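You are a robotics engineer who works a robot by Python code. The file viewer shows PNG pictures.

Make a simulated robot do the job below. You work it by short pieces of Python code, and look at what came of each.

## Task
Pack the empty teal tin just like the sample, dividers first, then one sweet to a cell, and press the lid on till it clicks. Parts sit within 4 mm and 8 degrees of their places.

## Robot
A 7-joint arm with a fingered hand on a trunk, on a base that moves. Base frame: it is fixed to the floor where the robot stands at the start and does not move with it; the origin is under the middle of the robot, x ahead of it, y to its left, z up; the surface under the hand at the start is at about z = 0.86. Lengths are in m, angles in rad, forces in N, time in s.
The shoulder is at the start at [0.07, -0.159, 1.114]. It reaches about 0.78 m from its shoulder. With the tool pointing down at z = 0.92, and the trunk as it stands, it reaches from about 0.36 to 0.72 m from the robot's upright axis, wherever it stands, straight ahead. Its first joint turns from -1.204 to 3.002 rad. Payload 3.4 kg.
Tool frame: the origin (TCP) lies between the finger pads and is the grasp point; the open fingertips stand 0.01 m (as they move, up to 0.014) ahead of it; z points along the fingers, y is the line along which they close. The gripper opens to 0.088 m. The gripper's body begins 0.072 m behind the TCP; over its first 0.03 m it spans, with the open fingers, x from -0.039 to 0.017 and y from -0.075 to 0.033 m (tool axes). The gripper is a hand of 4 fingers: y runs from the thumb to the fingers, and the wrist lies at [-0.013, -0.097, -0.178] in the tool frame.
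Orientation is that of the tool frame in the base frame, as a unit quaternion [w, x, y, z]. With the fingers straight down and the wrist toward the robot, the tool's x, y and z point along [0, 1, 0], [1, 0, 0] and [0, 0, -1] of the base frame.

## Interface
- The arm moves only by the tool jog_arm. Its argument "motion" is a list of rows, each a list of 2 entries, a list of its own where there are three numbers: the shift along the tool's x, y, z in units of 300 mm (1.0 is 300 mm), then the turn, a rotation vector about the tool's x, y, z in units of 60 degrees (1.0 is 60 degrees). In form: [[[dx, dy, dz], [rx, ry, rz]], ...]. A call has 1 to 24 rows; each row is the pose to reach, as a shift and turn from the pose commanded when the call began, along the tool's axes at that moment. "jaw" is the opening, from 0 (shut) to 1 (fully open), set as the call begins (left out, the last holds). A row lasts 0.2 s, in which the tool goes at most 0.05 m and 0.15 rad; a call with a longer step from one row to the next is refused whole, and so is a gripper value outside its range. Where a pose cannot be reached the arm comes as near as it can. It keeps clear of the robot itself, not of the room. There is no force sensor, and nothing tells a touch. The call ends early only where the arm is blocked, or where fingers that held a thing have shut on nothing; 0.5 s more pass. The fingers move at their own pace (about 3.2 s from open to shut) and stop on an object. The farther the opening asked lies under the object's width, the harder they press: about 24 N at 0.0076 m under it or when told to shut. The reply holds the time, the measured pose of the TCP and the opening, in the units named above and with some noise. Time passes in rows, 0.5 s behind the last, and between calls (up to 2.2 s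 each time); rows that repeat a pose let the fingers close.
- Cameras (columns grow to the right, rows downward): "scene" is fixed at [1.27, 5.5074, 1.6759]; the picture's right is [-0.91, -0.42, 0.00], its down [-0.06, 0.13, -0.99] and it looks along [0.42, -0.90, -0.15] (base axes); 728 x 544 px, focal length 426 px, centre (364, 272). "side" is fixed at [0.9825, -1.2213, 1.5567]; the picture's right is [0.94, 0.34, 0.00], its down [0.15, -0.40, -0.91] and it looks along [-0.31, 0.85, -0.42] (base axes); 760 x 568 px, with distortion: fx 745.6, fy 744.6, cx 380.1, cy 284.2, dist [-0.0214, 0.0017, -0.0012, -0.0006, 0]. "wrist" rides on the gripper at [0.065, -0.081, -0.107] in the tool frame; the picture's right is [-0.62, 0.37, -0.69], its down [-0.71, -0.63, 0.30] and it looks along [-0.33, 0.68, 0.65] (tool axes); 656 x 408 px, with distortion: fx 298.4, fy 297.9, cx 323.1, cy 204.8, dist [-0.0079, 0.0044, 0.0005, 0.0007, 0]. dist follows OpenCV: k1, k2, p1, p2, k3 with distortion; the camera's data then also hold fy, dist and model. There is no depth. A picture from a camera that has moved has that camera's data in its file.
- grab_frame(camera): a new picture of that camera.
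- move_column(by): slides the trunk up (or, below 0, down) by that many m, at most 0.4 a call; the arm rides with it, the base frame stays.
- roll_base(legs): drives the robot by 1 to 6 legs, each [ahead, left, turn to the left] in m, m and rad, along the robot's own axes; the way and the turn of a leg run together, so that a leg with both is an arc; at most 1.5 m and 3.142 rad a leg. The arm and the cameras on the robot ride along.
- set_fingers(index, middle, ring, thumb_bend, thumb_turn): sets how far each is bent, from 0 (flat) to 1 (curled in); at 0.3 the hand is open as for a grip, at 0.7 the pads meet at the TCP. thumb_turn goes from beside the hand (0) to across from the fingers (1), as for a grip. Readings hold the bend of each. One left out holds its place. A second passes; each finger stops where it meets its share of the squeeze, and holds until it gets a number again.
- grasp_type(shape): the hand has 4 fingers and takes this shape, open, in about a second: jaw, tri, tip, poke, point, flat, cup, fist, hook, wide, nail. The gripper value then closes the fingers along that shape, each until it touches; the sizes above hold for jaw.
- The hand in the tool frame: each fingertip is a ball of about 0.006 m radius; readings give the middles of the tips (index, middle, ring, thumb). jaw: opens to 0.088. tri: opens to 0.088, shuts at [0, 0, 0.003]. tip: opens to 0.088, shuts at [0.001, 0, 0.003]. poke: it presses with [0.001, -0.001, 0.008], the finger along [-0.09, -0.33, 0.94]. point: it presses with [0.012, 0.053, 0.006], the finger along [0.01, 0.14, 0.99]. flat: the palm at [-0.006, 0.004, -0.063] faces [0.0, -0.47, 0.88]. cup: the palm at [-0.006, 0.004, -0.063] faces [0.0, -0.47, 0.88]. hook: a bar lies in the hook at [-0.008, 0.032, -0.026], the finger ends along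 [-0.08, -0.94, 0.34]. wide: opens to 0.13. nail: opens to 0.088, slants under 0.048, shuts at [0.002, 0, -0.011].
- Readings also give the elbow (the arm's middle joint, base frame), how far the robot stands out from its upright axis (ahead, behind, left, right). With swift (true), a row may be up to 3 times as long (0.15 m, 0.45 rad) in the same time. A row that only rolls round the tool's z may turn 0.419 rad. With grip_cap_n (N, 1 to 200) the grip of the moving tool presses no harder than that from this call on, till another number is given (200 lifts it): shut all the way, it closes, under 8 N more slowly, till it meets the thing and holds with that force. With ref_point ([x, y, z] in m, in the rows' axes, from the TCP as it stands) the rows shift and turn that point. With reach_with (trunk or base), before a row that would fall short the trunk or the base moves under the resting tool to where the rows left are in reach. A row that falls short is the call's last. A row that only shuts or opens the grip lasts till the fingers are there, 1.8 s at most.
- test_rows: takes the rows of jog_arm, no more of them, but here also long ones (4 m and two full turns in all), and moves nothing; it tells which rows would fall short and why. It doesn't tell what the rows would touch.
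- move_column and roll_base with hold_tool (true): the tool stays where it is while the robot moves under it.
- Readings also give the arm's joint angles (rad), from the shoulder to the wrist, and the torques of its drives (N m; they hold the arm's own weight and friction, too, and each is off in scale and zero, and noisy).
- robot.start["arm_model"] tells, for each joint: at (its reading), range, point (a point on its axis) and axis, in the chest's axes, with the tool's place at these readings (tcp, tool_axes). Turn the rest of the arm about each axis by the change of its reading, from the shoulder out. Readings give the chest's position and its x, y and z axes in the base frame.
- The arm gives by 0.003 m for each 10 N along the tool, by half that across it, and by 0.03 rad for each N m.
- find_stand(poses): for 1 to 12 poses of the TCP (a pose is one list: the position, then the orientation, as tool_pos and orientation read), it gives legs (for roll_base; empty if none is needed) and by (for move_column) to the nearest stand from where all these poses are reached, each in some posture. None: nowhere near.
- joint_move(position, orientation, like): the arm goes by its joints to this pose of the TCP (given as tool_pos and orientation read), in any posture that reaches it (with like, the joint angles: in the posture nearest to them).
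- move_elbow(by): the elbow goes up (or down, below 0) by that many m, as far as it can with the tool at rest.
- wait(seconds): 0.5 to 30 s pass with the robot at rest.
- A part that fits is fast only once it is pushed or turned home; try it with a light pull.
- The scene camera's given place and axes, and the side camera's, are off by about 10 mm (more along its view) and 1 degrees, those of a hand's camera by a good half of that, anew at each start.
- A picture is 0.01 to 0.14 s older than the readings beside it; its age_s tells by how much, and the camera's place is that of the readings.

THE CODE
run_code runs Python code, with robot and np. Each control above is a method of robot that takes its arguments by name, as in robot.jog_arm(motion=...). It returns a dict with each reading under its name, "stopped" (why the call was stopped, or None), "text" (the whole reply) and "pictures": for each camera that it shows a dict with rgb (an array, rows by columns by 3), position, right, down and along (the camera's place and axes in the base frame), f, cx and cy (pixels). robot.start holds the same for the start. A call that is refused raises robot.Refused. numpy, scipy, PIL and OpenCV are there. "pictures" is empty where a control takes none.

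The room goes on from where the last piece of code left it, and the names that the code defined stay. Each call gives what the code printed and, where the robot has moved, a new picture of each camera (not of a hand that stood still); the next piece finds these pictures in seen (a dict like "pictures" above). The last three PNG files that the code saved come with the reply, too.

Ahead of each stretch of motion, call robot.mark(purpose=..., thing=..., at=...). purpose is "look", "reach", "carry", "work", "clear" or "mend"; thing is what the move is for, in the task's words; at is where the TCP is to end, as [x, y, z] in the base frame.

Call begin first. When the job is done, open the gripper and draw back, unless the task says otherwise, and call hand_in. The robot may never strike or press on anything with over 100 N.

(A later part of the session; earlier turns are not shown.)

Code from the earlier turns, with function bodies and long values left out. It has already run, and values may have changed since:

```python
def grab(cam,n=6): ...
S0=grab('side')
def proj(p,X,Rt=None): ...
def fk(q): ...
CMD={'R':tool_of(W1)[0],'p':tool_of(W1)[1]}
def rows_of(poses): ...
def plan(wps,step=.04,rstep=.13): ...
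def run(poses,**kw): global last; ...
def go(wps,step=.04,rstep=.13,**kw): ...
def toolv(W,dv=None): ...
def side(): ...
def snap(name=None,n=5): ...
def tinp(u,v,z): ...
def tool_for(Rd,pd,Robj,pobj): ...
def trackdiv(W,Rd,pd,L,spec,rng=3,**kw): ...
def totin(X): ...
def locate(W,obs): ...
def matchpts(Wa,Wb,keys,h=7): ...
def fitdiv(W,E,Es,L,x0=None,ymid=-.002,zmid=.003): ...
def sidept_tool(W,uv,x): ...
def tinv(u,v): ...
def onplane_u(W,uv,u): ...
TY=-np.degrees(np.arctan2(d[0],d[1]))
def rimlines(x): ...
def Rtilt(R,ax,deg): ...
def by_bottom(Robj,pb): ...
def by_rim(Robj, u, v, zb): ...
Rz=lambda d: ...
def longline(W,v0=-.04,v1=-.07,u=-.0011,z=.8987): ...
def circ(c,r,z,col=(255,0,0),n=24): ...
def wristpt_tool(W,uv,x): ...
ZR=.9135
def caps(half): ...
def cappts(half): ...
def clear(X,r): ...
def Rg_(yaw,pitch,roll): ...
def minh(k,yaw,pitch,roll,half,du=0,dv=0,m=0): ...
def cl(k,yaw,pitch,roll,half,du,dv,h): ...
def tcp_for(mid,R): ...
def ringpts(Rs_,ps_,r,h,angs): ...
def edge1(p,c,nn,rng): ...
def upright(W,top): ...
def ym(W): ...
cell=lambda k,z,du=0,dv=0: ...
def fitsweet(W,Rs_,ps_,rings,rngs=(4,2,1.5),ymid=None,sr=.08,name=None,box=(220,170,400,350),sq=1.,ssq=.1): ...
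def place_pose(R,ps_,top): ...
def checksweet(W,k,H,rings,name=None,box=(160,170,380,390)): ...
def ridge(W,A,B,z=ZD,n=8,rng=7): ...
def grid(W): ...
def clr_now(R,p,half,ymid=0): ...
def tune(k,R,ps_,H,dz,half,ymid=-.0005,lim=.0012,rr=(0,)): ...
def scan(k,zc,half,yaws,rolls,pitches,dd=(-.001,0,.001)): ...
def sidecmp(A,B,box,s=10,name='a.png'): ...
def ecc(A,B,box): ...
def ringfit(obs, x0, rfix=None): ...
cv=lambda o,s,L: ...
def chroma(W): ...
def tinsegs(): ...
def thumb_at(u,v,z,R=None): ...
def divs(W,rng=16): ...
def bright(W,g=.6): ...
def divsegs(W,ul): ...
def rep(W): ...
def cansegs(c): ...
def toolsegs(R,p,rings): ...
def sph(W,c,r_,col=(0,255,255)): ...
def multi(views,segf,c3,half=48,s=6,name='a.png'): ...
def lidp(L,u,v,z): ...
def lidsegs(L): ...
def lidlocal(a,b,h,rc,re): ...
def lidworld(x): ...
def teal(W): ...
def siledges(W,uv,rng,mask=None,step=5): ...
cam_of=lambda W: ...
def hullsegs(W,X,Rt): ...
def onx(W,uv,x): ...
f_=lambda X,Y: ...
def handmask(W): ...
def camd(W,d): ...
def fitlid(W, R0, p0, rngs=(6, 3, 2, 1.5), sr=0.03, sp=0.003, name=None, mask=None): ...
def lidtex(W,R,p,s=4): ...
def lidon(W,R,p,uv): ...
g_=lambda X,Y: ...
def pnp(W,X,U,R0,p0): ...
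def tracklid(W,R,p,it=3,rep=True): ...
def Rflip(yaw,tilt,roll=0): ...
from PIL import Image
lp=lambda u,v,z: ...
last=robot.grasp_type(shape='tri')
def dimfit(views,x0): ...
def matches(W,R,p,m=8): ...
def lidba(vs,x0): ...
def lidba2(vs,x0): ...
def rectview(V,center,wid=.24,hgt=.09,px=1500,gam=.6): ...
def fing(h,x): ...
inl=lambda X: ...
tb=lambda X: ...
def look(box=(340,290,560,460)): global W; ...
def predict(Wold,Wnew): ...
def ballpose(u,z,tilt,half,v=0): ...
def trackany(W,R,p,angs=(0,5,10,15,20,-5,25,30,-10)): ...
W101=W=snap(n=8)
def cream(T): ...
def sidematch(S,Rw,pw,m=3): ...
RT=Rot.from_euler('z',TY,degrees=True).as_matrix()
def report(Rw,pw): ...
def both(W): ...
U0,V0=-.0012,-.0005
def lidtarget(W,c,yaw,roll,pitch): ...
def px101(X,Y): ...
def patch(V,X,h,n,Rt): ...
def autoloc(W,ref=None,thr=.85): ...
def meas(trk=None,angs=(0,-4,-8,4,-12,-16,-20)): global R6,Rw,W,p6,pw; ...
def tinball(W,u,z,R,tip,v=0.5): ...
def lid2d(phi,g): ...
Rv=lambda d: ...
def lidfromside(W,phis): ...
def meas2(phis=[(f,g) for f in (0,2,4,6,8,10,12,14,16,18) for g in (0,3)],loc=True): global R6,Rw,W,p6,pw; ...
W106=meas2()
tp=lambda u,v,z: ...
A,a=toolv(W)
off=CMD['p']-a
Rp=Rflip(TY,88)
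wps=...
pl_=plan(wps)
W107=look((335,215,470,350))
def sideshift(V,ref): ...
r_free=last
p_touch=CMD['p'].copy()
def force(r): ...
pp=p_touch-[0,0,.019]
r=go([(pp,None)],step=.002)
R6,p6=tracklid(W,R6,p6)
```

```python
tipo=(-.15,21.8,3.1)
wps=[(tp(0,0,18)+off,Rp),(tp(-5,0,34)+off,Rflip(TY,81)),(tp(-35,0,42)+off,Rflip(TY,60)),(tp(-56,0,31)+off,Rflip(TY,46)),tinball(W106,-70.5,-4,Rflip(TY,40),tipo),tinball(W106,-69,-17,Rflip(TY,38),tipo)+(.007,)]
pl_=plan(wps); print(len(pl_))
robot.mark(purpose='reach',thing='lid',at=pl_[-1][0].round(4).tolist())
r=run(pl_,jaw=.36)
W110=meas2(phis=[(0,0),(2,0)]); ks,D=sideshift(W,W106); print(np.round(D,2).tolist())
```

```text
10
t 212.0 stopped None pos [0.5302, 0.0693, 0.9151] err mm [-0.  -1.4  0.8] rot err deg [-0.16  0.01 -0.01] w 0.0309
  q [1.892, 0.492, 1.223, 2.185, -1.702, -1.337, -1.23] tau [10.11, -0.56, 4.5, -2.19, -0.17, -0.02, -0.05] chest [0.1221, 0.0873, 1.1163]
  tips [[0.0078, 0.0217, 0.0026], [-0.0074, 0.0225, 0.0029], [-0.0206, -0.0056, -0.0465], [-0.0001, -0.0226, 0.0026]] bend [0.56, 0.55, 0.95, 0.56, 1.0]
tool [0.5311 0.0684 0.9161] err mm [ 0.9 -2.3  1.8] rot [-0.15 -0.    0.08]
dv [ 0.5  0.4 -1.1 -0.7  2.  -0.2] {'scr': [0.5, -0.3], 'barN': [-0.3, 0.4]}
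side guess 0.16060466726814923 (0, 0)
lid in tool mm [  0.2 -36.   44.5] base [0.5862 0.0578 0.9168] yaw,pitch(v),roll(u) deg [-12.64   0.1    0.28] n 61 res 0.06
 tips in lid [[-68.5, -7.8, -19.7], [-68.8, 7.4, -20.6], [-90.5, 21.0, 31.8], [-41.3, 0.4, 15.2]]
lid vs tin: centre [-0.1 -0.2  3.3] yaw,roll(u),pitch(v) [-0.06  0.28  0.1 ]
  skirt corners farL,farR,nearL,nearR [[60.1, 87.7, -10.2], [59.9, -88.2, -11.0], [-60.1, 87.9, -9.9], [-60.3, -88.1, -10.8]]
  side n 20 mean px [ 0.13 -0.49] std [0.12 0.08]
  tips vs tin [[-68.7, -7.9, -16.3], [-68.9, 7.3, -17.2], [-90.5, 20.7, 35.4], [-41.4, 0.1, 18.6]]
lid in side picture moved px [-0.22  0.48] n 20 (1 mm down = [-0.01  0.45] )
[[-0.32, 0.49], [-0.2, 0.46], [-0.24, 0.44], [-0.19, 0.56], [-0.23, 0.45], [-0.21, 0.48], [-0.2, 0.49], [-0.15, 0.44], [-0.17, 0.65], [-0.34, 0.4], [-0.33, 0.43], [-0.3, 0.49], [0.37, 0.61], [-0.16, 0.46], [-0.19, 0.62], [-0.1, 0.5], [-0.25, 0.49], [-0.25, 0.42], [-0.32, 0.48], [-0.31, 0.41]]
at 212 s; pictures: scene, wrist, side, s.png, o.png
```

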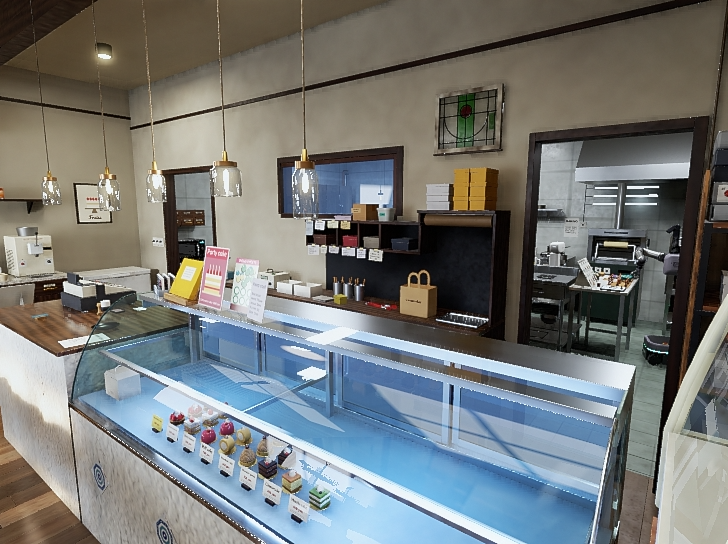

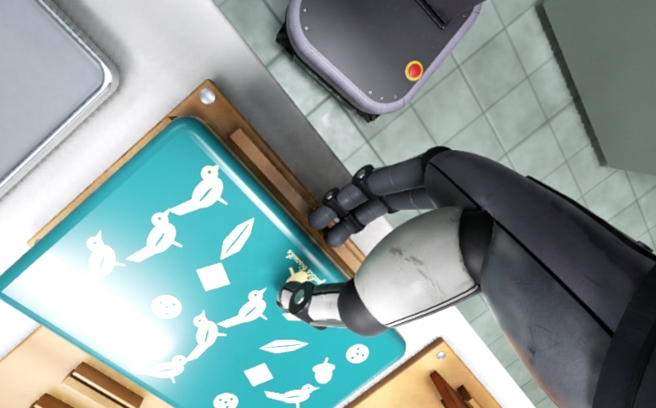

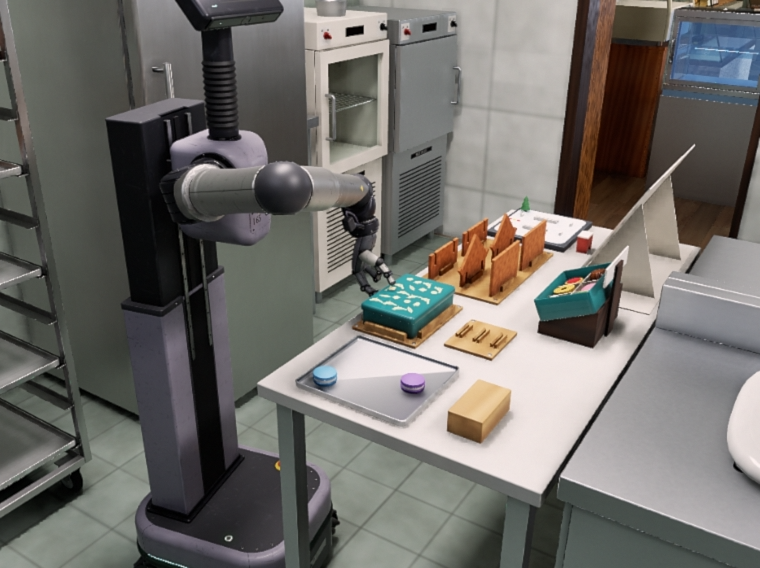

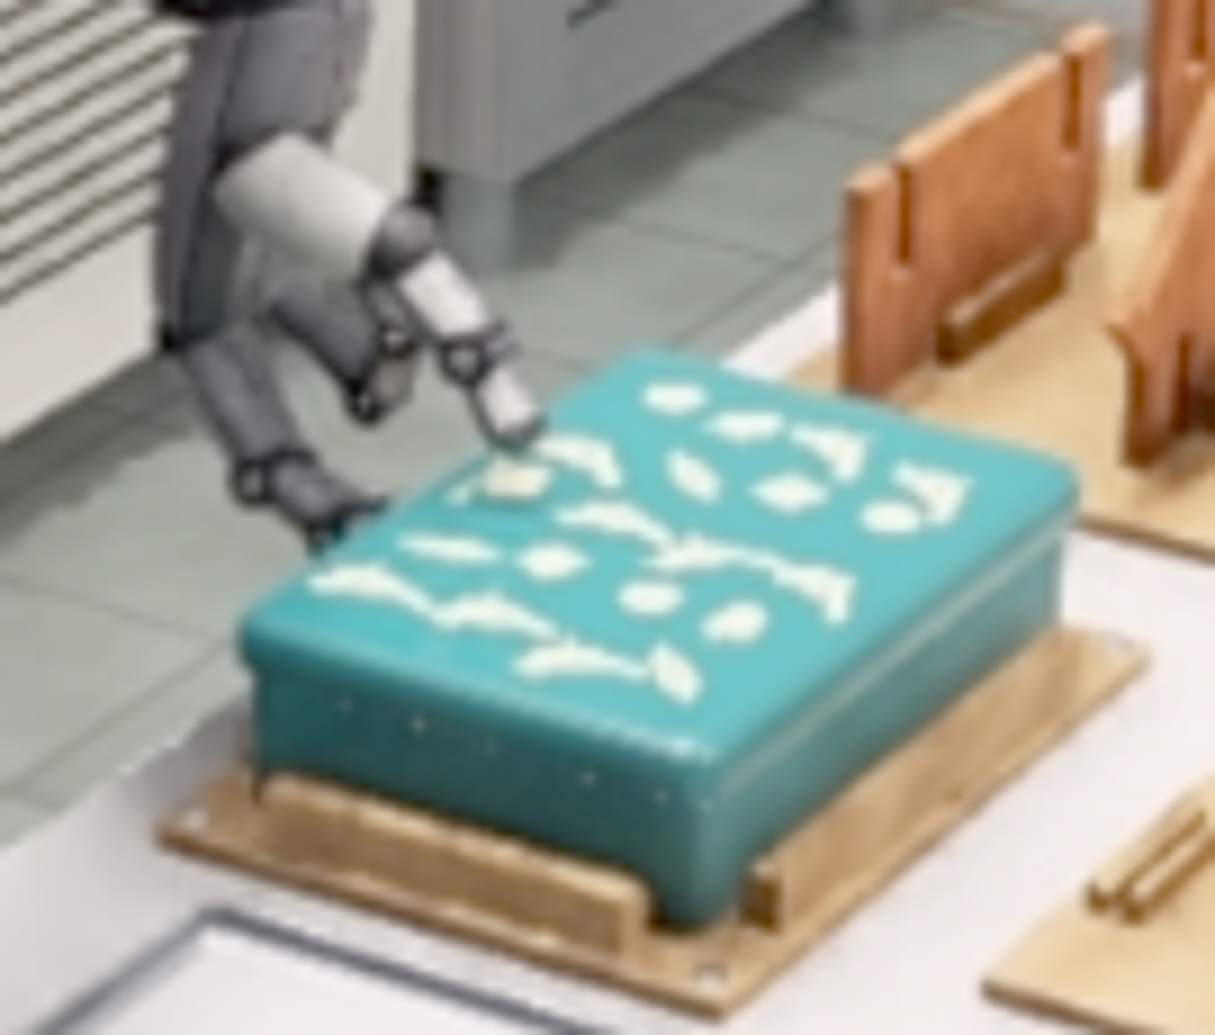

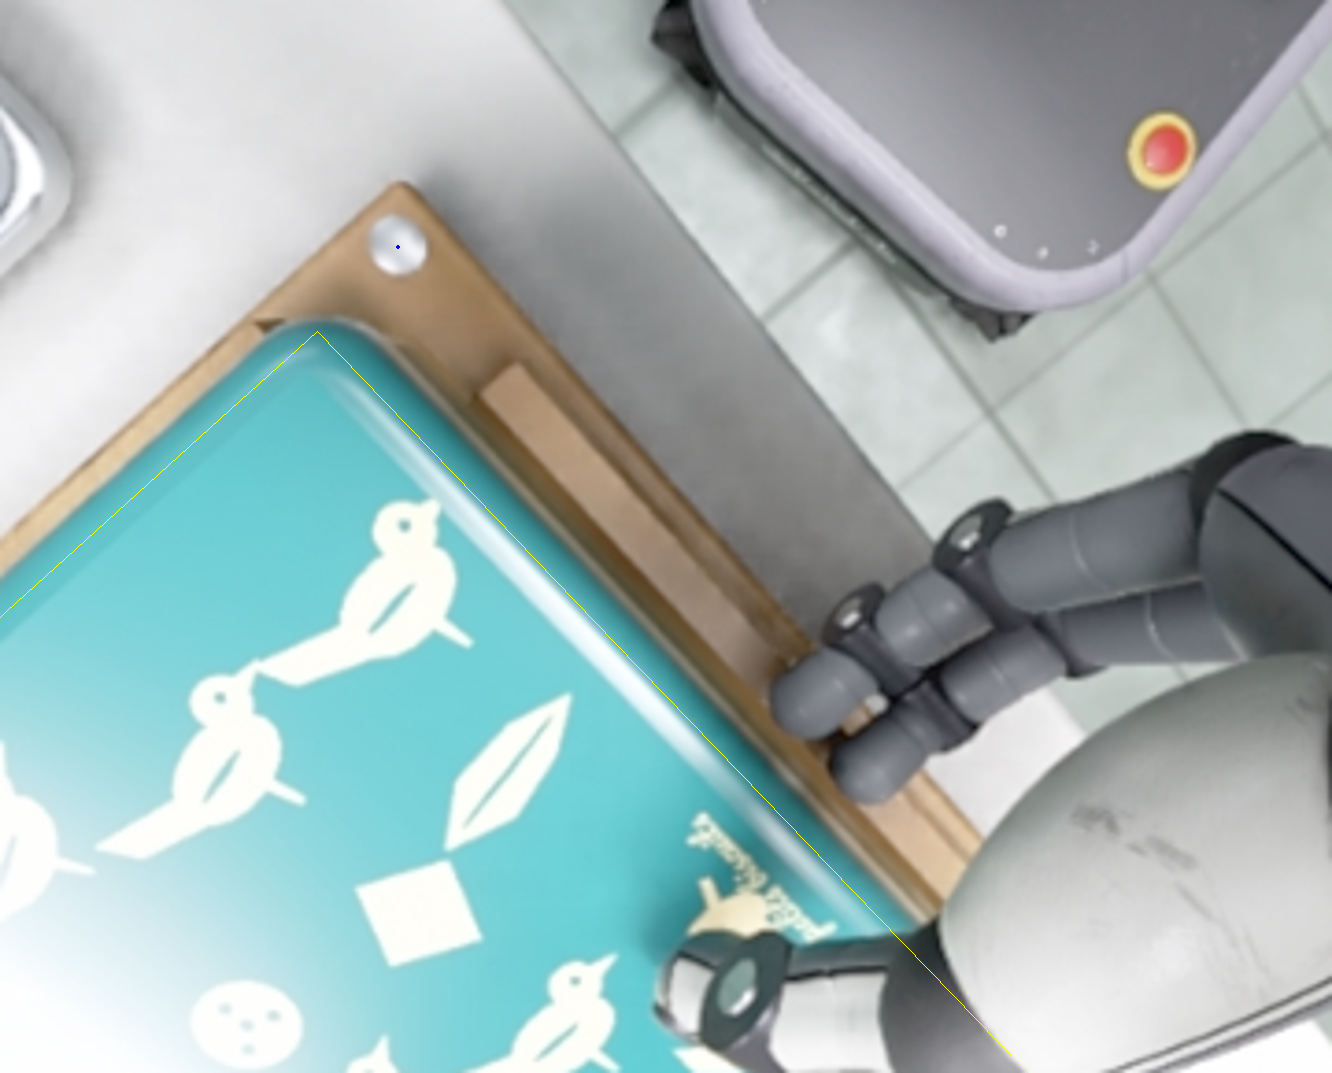

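```python
SA=grab('side',20); p_chk=CMD['p'].copy(); d_=lambda u,z: p_chk+RT@np.array([u,0,z])/1000
robot.mark(purpose='work',thing='lid',at=d_(6.2,6.5).round(4).tolist())
r=go([(d_(5,0),None,.003),(d_(5.2,2),None),(d_(6.2,6.5),None)],step=.0016)
W111=meas2(phis=[(0,0),(2,0),(2,2),(4,0)]); SB=grab('side',20)
g=lambda S,b,s: np.array(Image.fromarray((255*(S['rgb']/255.)**.55).astype(np.uint8)).crop(b).resize(((b[2]-b[0])*s,(b[3]-b[1])*s),Image.BICUBIC))
Image.fromarray(np.hstack([g(S,(348,290,424,348),10) for S in (SA,SB)])).save('s.png')
Image.fromarray(np.hstack([g(S,(165,75,290,200),6) for S in (W110,W111)])).save('o.png')
```

```text
t 213.9 stopped None pos [0.5353, 0.0694, 0.9207] err mm [-1.   0.  -0.1] rot err deg [-0.12  0.04 -0.07] w 0.0317
  q [1.902, 0.494, 1.229, 2.164, -1.682, -1.339, -1.257] tau [11.16, -0.42, 5.33, -2.35, -0.3, -0.1, -0.02] chest [0.1221, 0.0872, 1.1163]
  tips [[0.0073, 0.0233, 0.0044], [-0.0072, 0.0225, 0.0036], [-0.0206, -0.0056, -0.0465], [-0.0001, -0.0226, 0.0026]] bend [0.54, 0.55, 0.95, 0.56, 1.0]
tool [0.5366 0.0696 0.9209] err mm [0.3 0.2 0.2] rot [-0.07 -0.03  0.01]
Traceback (most recent call last):
  File "code161", line 20, in meas2
    if loc: autoloc(W,W104)
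            ~~~~~~~^^^^^^^^
  File "code158", line 17, in autoloc
    s=least_squares(f,np.zeros(6),x_scale=.001,loss='soft_l1',f_scale=1.5); W['dv']=s.x
  File "code158", line 16, in <lambda>
    f=lambda dv:np.r_[(proj(W,X,camv(W,None,dv))-U).ravel()/.3,dv[:3]/.002,(dv[3:]-W101['dv'][3:])/.0007]
                       ~~~~^^^^^^^^^^^^^^^^^^^^^
  File "code3", line 12, in proj
    X=np.atleast_2d(X); c=(X-t)@R; x=c[:,0]/c[:,2]; y=c[:,1]/c[:,2]; r2=x*x+y*y
                           ~^~
ValueError: operands could not be broadcast together with shapes (1,0) (3,)
at 214 s; pictures: scene, wrist, side, s.png
```

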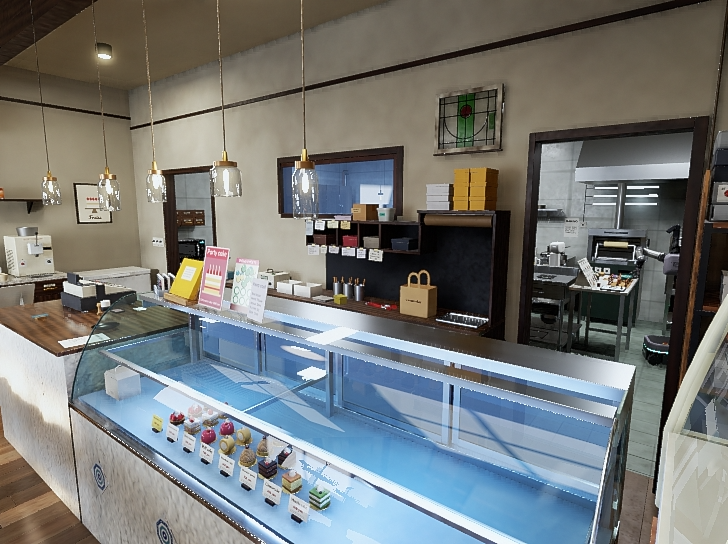

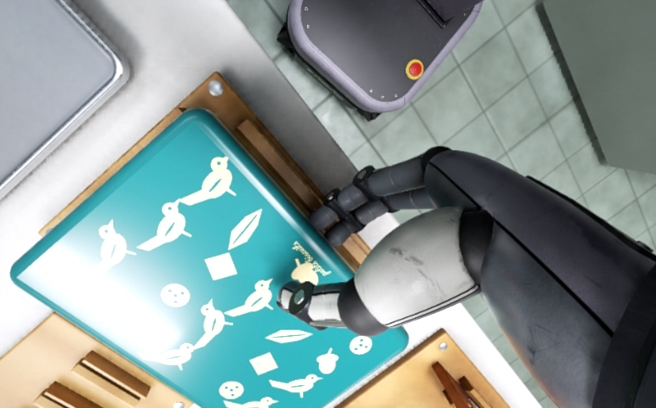

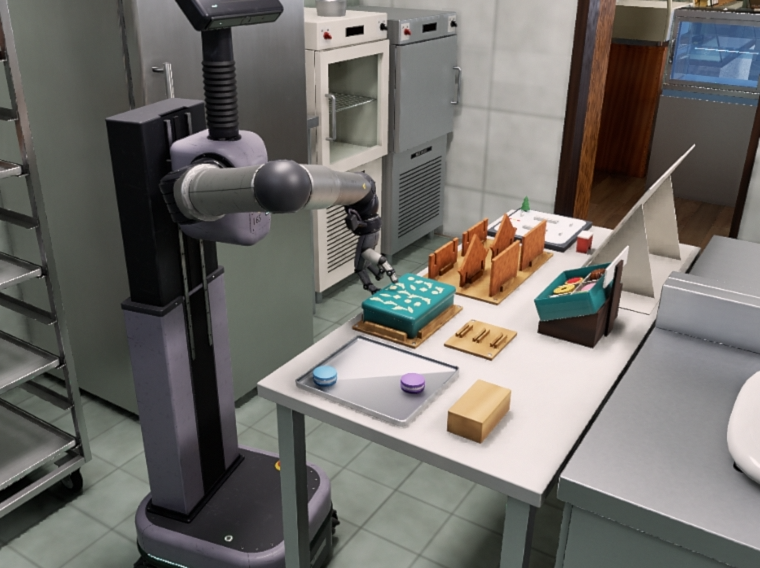

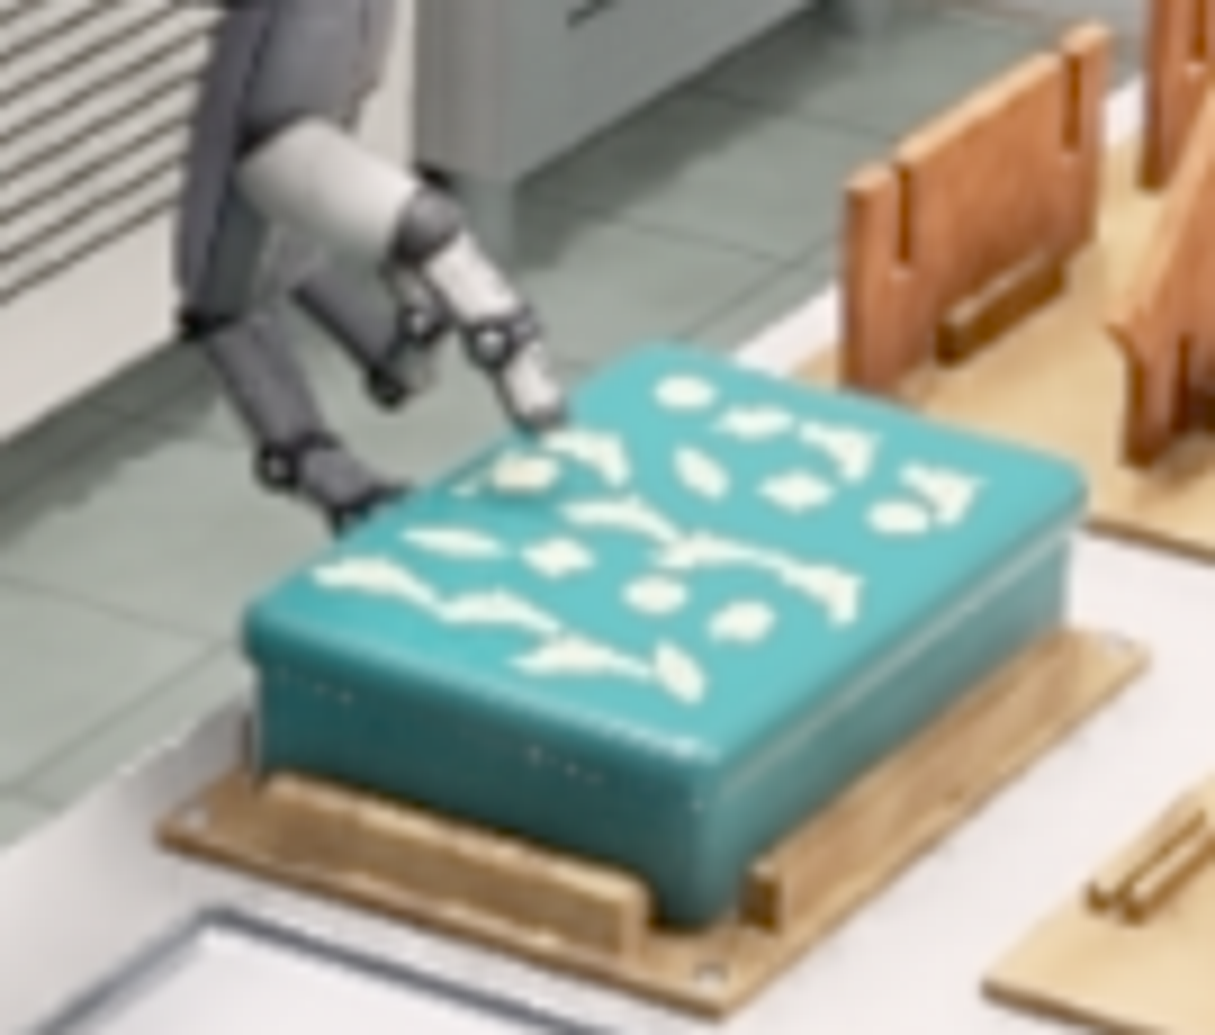

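```python
W111=W; autoloc(W,W110); R6,p6=tracklid(W,*predict(W110,W)); Rw,pw=both(W); SB=grab('side',30)
g=lambda S,b,s: np.array(Image.fromarray((255*(S['rgb']/255.)**.55).astype(np.uint8)).crop(b).resize(((b[2]-b[0])*s,(b[3]-b[1])*s),Image.BICUBIC))
Image.fromarray(np.hstack([g(S,(350,295,380,335),22) for S in (SA,SB)])).save('s.png')
df=np.clip(128+4*(SB['rgb'].astype(float)-SA['rgb']),0,255).astype(np.uint8); Image.fromarray(df).crop((345,265,470,350)).resize((1125,765),Image.BICUBIC).save('o.png')
def walledge(S,y,x0,x1):
    a=(S['rgb'][y,x0:x1].astype(float)/255)**2.2; a=a[:,0]; return x0+((a-a[-1])/(a[0]-a[-1])).sum()-.5
for nm,ys,x0,x1 in (('near-right corner',range(310,315),360,367),('far-left corner',range(296,303),449,456)):
    print(nm,[round(walledge(SB,y,x0,x1)-walledge(SA,y,x0,x1),2) for y in ys])
for S in (SA,SB): print(S['rgb'][317:328,362:367,0].T)
```

```text
dv [-0.1 -3.2  1.9 -1.   0.3 -1.5] {'scr': [0.1, 0.3], 'barR': [-1.2, 0.3], 'barN': [-0.1, 0.7], 'T_rim': [0.2, -1.8], 'T_cross': [-0.3, 0.0], 'T_yel': [1.1, -1.4]}
lid in tool mm [  0.6 -30.1  43.7] base [0.5872 0.0578 0.9165] yaw,pitch(v),roll(u) deg [-12.95   0.67   0.43] n 67 res 0.07
 tips in lid [[-63.5, -7.3, -18.9], [-63.8, 7.2, -17.9], [-86.9, 20.8, 34.7], [-37.3, 0.6, 18.7]]
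lid vs tin: centre [ 0.8 -0.   3. ] yaw,roll(u),pitch(v) [-0.38  0.43  0.67]
  skirt corners farL,farR,nearL,nearR [[61.4, 87.7, -10.9], [60.2, -88.3, -12.2], [-58.8, 88.5, -9.4], [-60.0, -87.5, -10.8]]
  side n 20 mean px [ 0.45 -1.04] std [0.16 0.16]
  tips vs tin [[-62.9, -6.8, -15.2], [-63.1, 7.7, -14.1], [-85.5, 21.1, 38.8], [-36.2, 0.7, 22.2]]
near-right corner [np.float64(0.67), np.float64(0.42), np.float64(0.56), np.float64(0.58), np.float64(0.02)]
far-left corner [np.float64(0.48), np.float64(0.92), np.float64(0.75), np.float64(0.68), np.float64(0.72), np.float64(0.76), np.float64(0.8)]
[[ 52  47  46  66  86  87  87 101 109 116 121]
 [ 30  29  28  34  43  50  58  80 106 113 115]
 [ 15  15  16  19  38  75  90  88 100 102 103]
 [ 13  14  15  27  69 116 116 103  98  95  95]
 [ 12  13  15  30  84 136 128 106  96  90  86]]
[[ 42  44  47  56  76  80  86  92  94 101 108]
 [ 49  48  47  48  52  61  80  93  94 100 105]
 [ 23  22  21  23  41  78  98  98  96  97  98]
 [ 14  14  15  27  74 121 118 104  97  94  93]
 [ 14  13  15  32  91 144 132 105  95  89  86]]
at 214 s; pictures: s.png, o.png
```

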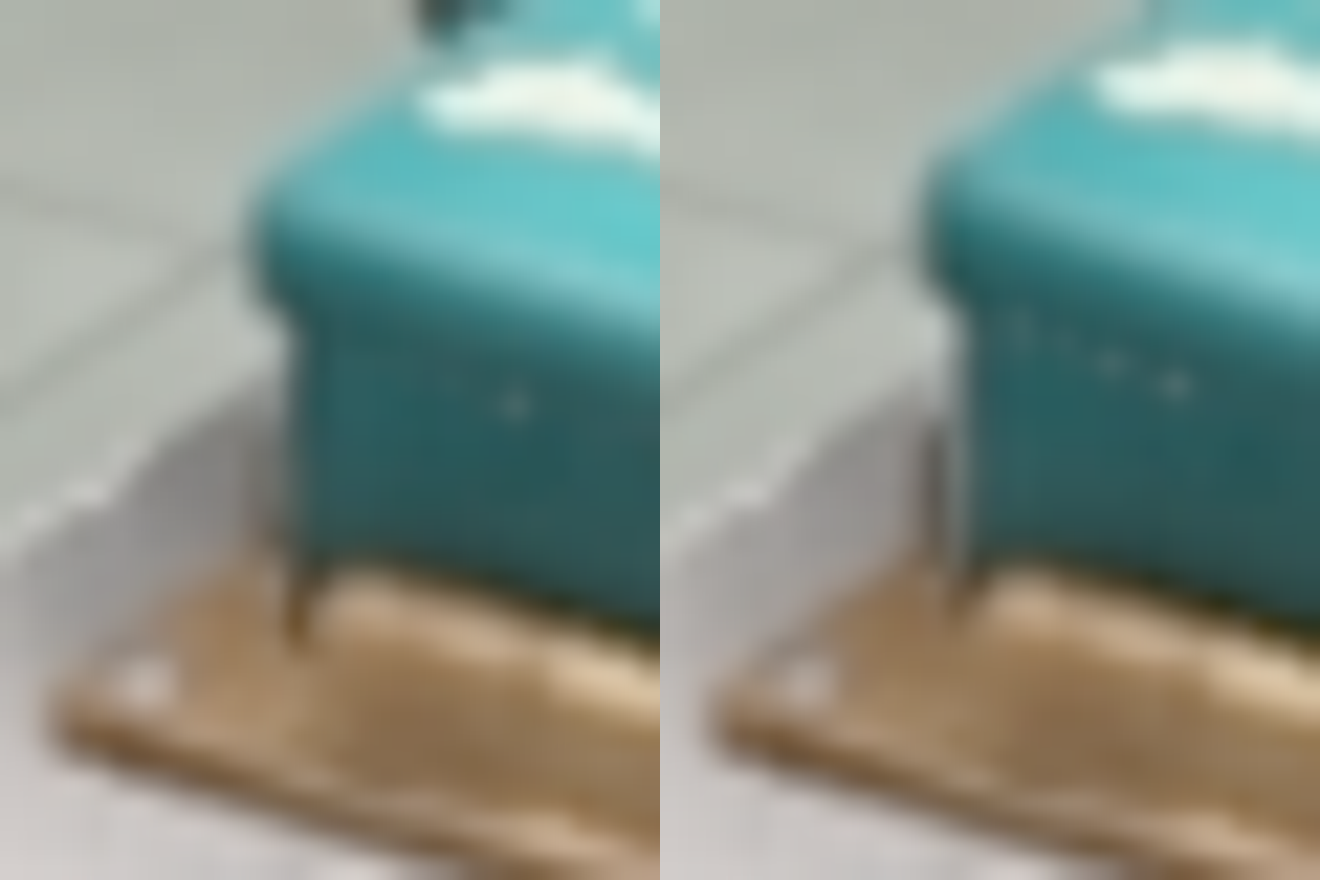

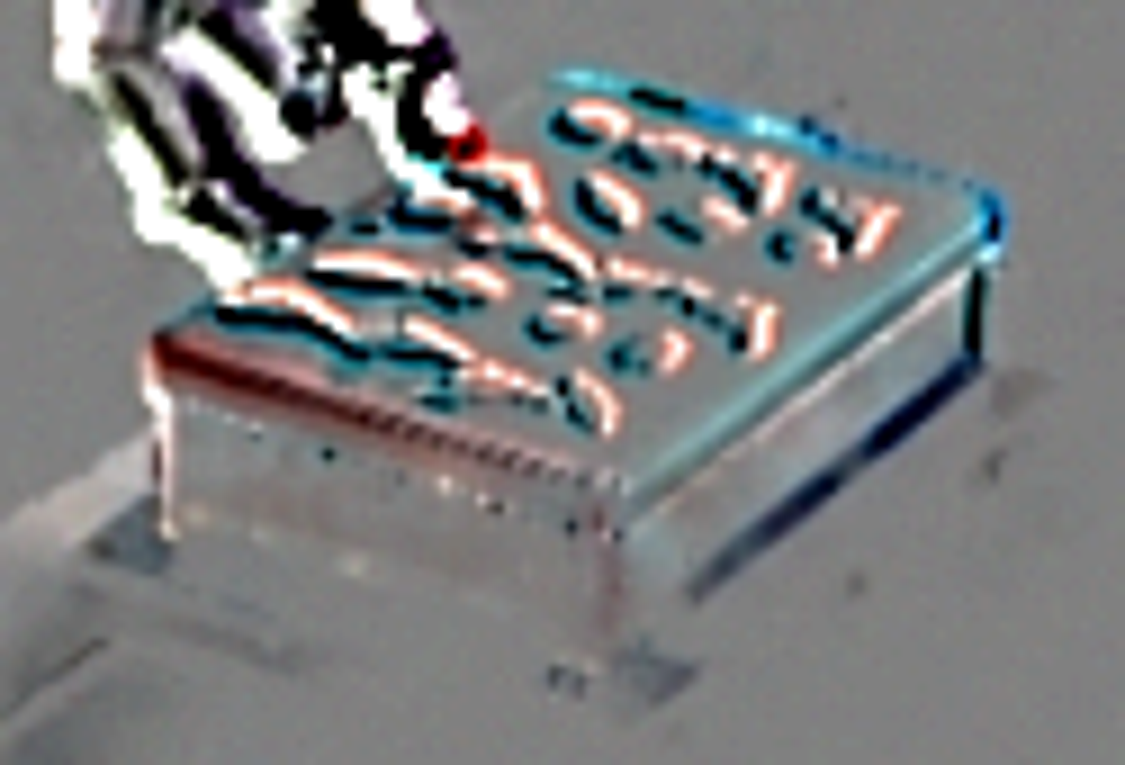

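```python
robot.mark(purpose='work',thing='lid',at=d_(6.2,9.7).round(4).tolist())
r=go([(d_(6.2,9.7),None)],step=.0016)
W112=W=snap(); R6,p6=tracklid(W,R6,p6); SC=grab('side',30); ks,D=sideshift(W,W110); print('near edge px',np.polyval(np.polyfit(ks[:,0],D[:,1],1),[-.06,.06]))
Image.fromarray(np.hstack([g(S,(352,295,376,335),20) for S in (SA,SB,SC)])).save('s.png')
for S in (SA,SB,SC): print(S['rgb'][317:328,362:366,0].T)
```

```text
t 215.0 stopped None pos [0.5352, 0.0703, 0.9232] err mm [-1.1  0.9 -0.8] rot err deg [-0.16  0.01 -0.01] w 0.0318
  q [1.909, 0.496, 1.232, 2.168, -1.674, -1.34, -1.258] tau [11.52, 0.37, 5.02, -1.93, -0.17, -0.22, 0.0] chest [0.1221, 0.0872, 1.1163]
  tips [[0.0079, 0.0213, 0.0029], [-0.0065, 0.0213, 0.0035], [-0.0206, -0.0056, -0.0465], [-0.0001, -0.0226, 0.0026]] bend [0.56, 0.56, 0.95, 0.56, 1.0]
tool [0.5355 0.0699 0.9238] err mm [-0.8  0.5 -0.1] rot [-0.1   0.02  0.05]
lid in tool mm [  0.5 -29.7  46. ] base [0.5887 0.0576 0.9189] yaw,pitch(v),roll(u) deg [-12.94   2.28   0.31] n 67 res 0.07
 tips in lid [[-64.7, -8.0, -16.2], [-64.4, 6.4, -16.6], [-89.3, 20.8, 34.3], [-39.4, 0.5, 19.6]]
lid in side picture moved px [ 1.36 -0.89] n 20 (1 mm down = [-0.01  0.45] )
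near edge px [-2.1262  0.3801]
[[ 52  47  46  66  86  87  87 101 109 116 121]
 [ 30  29  28  34  43  50  58  80 106 113 115]
 [ 15  15  16  19  38  75  90  88 100 102 103]
 [ 13  14  15  27  69 116 116 103  98  95  95]]
[[ 42  44  47  56  76  80  86  92  94 101 108]
 [ 49  48  47  48  52  61  80  93  94 100 105]
 [ 23  22  21  23  41  78  98  98  96  97  98]
 [ 14  14  15  27  74 121 118 104  97  94  93]]
[[ 42  45  50  61  83  87  92  98 100 107 114]
 [ 48  47  55  59  69  84  94  98 100 105 109]
 [ 23  22  24  27  48  90 106 101  98 100 100]
 [ 15  14  15  27  75 124 120 105  97  95  93]]
at 215 s; pictures: scene, wrist, side, s.png
```

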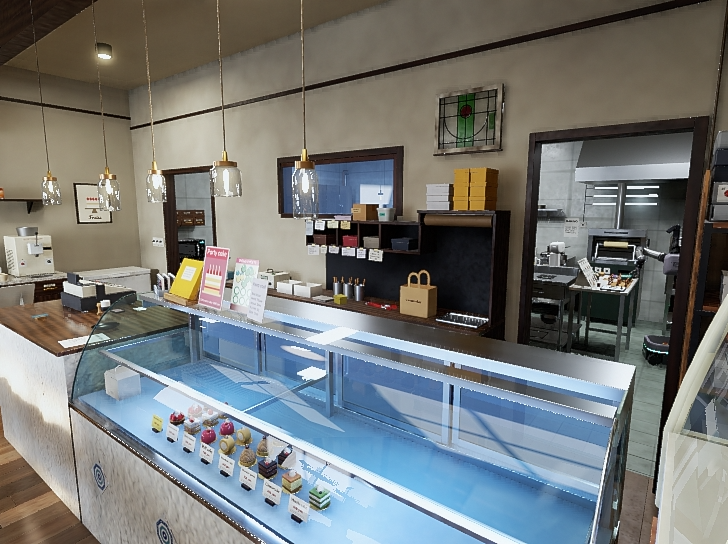

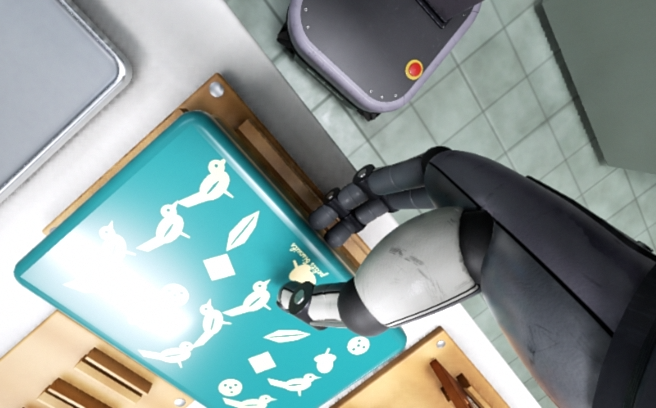

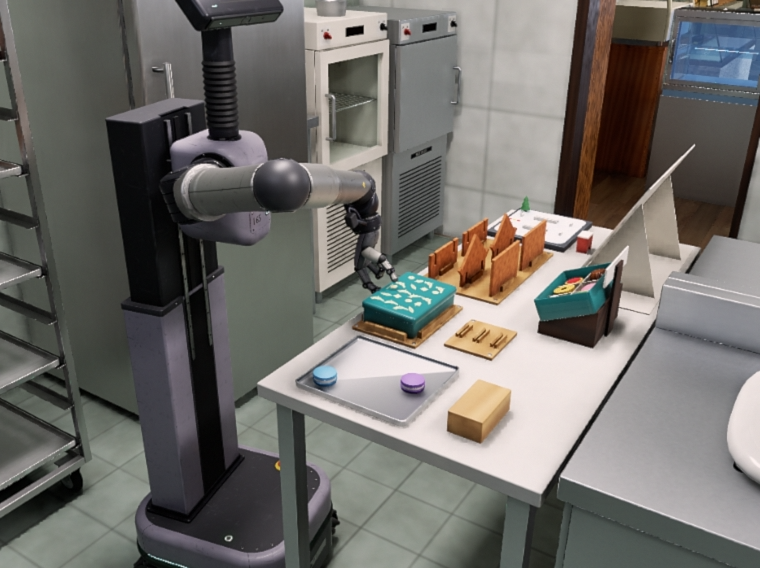

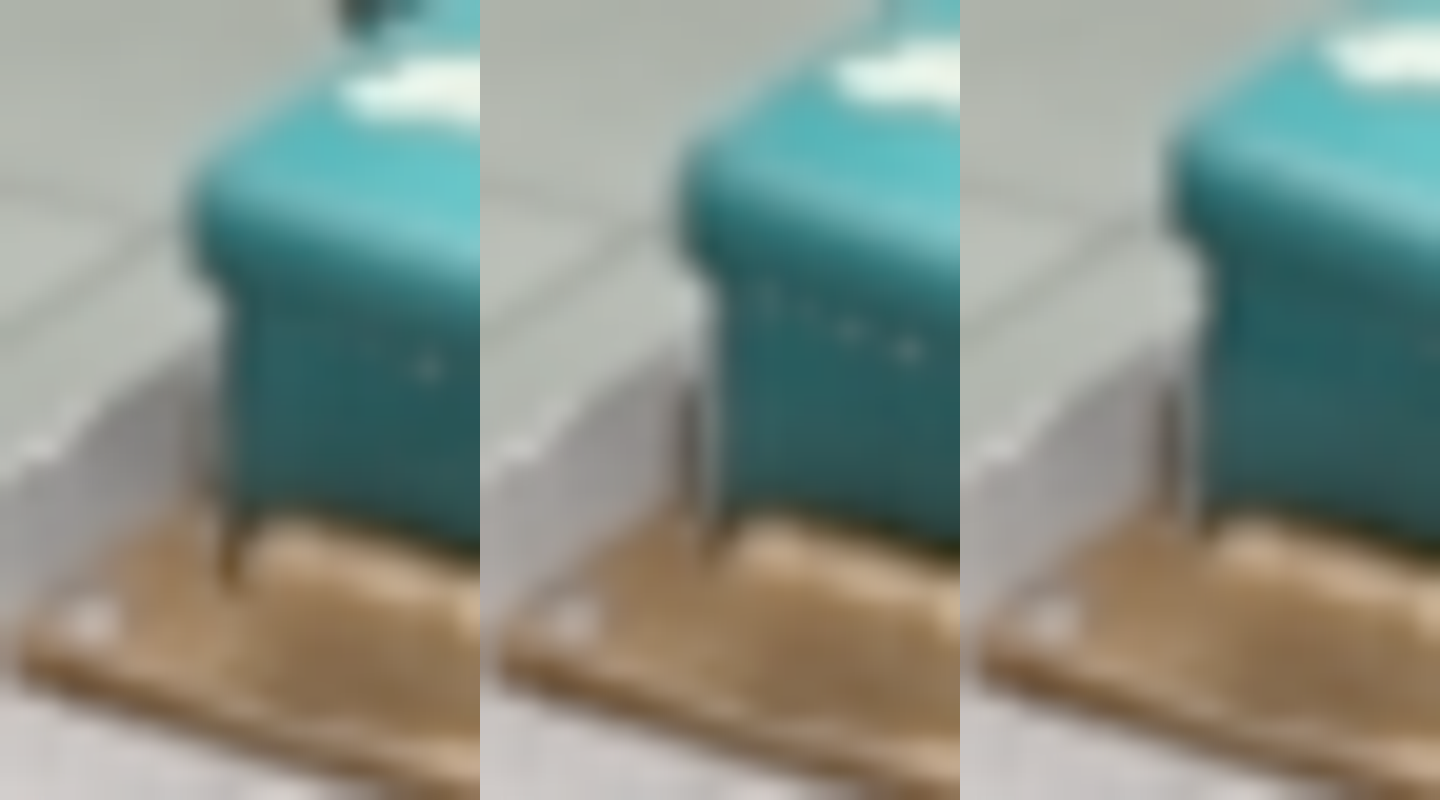

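```python
pfin=tp(-85,-25,130); Rf=Rflip(TY,52)
down=[(d_(4.6,1),None,.0018),(d_(-4,0),None,.005)]
away=[(d_(-12,35),Rflip(TY,42),.018),(pfin,Rf,.013)]
r=robot.test_rows(motion=rows_of(plan(down+away))); print(r['text']); assert 'every row is in reach' in r['text']
robot.mark(purpose='clear',thing='lid',at=pfin.round(4).tolist())
r=go(down)
assert not r['stopped']
r=go(away,jaw=1)
W113=look((280,190,640,460)); ks,D=sideshift(W,W110); print('near,far edge px',np.polyval(np.polyfit(ks[:,0],D[:,1],1),[-.06,.06]))
R6,p6=tracklid(W,*predict(W110,W)); both(W)
Image.fromarray(np.hstack([S0['rgb'][170:520,250:700],W['side']['rgb'][170:520,250:700]])).resize((1620,630),Image.BICUBIC).save('s.png')
```

```text
every row is in reach
fingertips at the last pose, as now bent (base frame): [[0.481, 0.049, 1.027], [0.484, 0.063, 1.027], [0.479, 0.078, 1.084], [0.517, 0.048, 1.055]]
t 217.0 stopped None pos [0.5268, 0.0723, 0.914] err mm [ 0.5  0.7 -0.3] rot err deg [-0.16  0.01 -0.01] w 0.0319
  q [1.902, 0.485, 1.213, 2.196, -1.7, -1.328, -1.215] tau [10.9, 0.06, 4.71, -1.73, -0.08, -0.07, -0.01] chest [0.122, 0.0872, 1.1163]
  tips [[0.0067, 0.0215, 0.0028], [-0.0068, 0.0216, 0.0029], [-0.0206, -0.0056, -0.0465], [-0.0001, -0.0226, 0.0026]] bend [0.56, 0.55, 0.95, 0.56, 1.0]
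t 219.6 stopped None pos [0.5, 0.0517, 1.0441] err mm [ 2.  -0.4  0.6] rot err deg [0.08 0.04 0.14] w 0.0869
  q [2.084, 0.637, 1.489, 2.084, -1.119, -1.571, -1.499] tau [10.01, -1.41, 4.88, -3.12, 0.13, -0.07, -0.03] chest [0.1217, 0.0874, 1.1144]
  tips [[0.0066, 0.0487, 0.0037], [-0.0075, 0.0501, 0.0021], [-0.0206, -0.0056, -0.0465], [-0.0003, -0.0505, 0.0008]] bend [0.3, 0.3, 0.95, 0.33, 0.97]
tool [0.5004 0.051  1.0446] err mm [ 2.4 -1.1  1.1] rot [0.12 0.04 0.22]
lid in side picture moved px [0.77 0.14] n 20 (1 mm down = [-0.01  0.45] )
near,far edge px [0.1271 0.162 ]
lid in tool mm [-25.2  10.6 152.9] base [0.5894 0.0575 0.9176] yaw,pitch(v),roll(u) deg [-12.63  -0.09   0.64] n 68 res 0.08
 tips in lid [[-121.5, -31.5, 94.7], [-123.6, -17.4, 95.0], [-109.5, -3.5, 167.4], [-44.9, -23.6, 157.8]]
lid vs tin: centre [3.1 0.2 4.1] yaw,roll(u),pitch(v) [-0.05  0.64 -0.09]
  skirt corners farL,farR,nearL,nearR [[63.3, 88.3, -8.6], [63.1, -87.7, -10.6], [-56.9, 88.4, -8.8], [-57.1, -87.6, -10.8]]
  side n 20 mean px [-0.63 -0.31] std [0.1  0.19]
  tips vs tin [[-118.5, -32.2, 98.3], [-120.7, -18.1, 98.7], [-106.7, -5.1, 171.3], [-42.1, -25.1, 161.5]]
at 220 s; pictures: scene, wrist, side, w.png, s.png
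```

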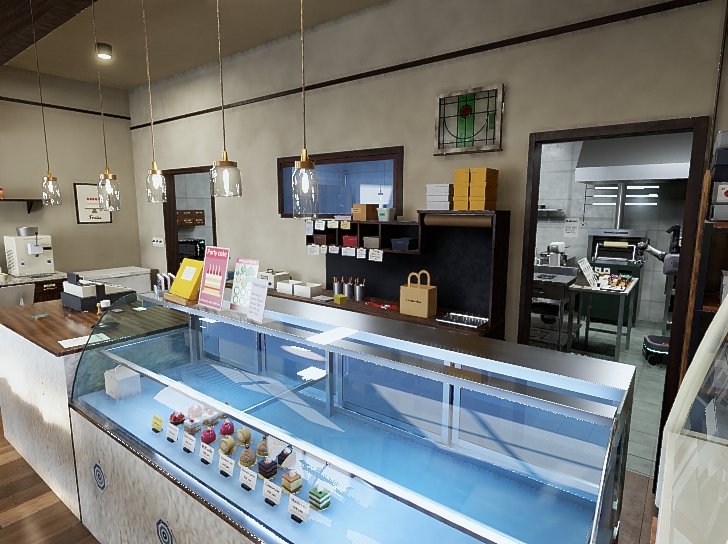

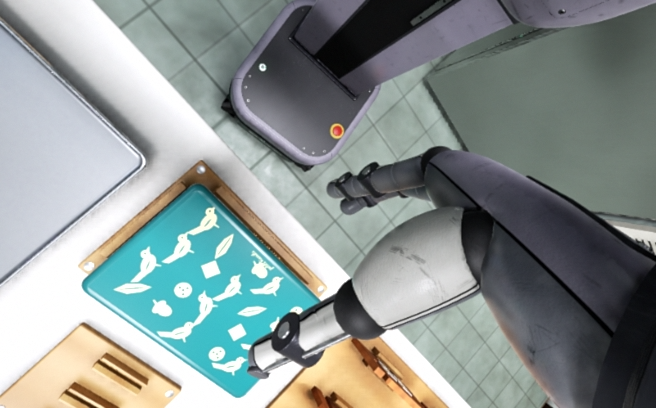

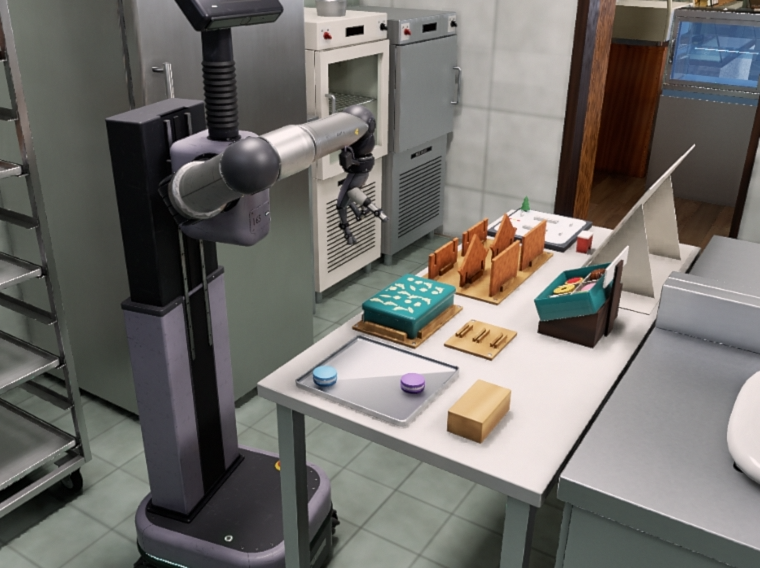

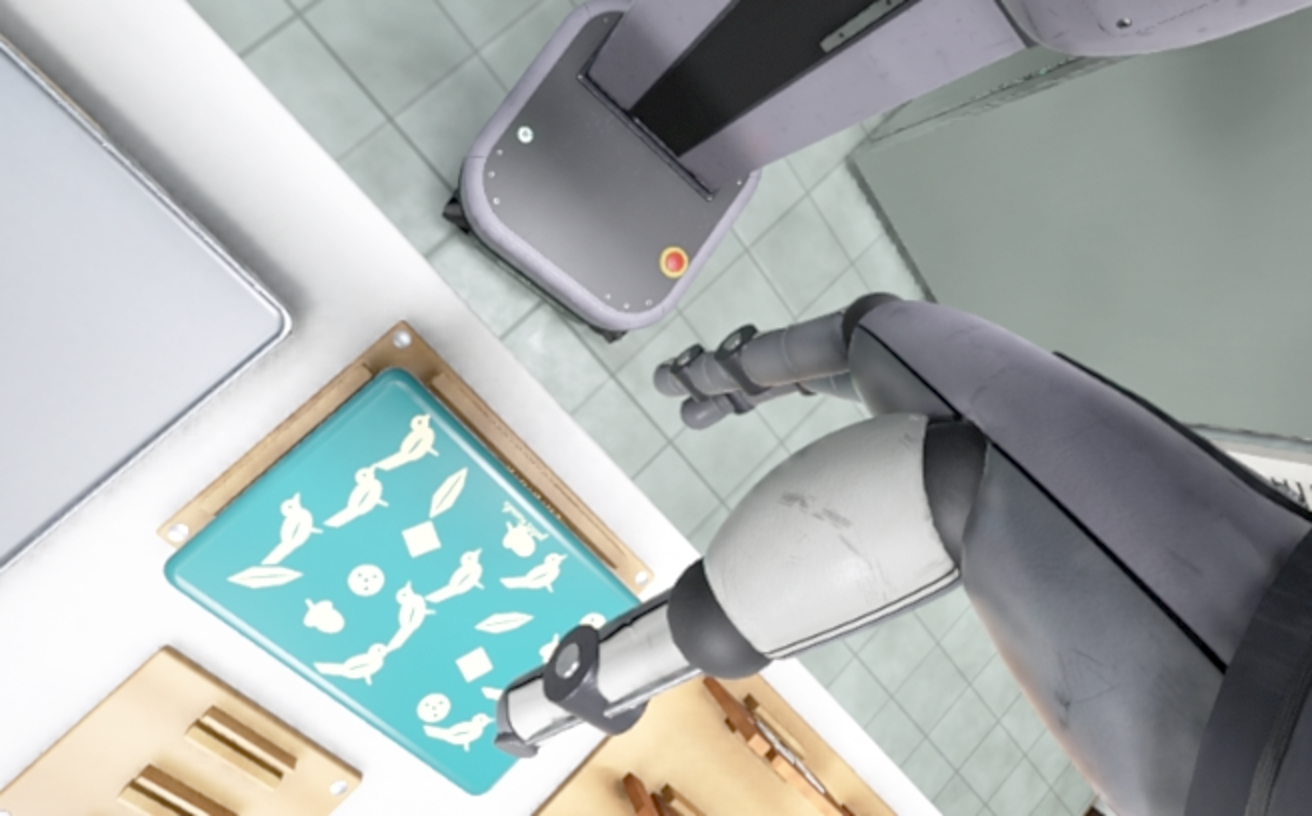

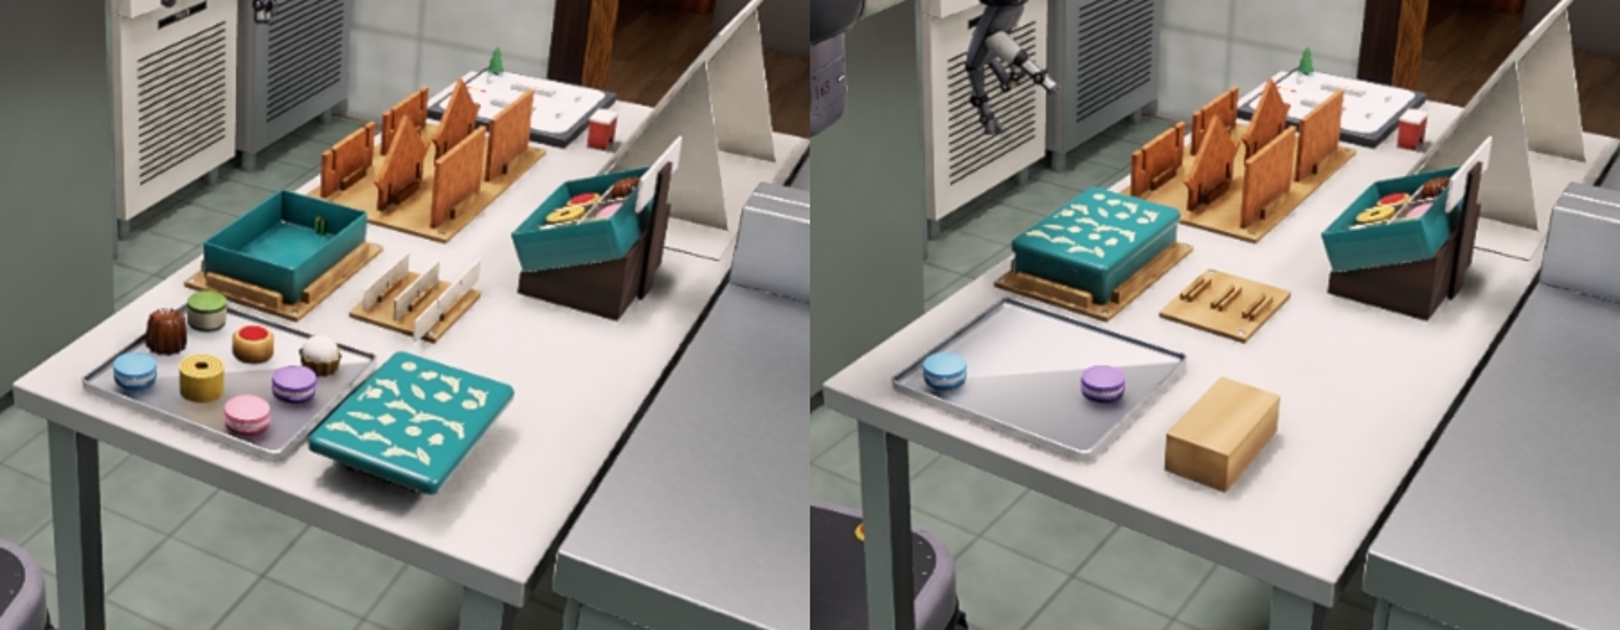

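Request:
hand_in()

```text
Handed in.
```

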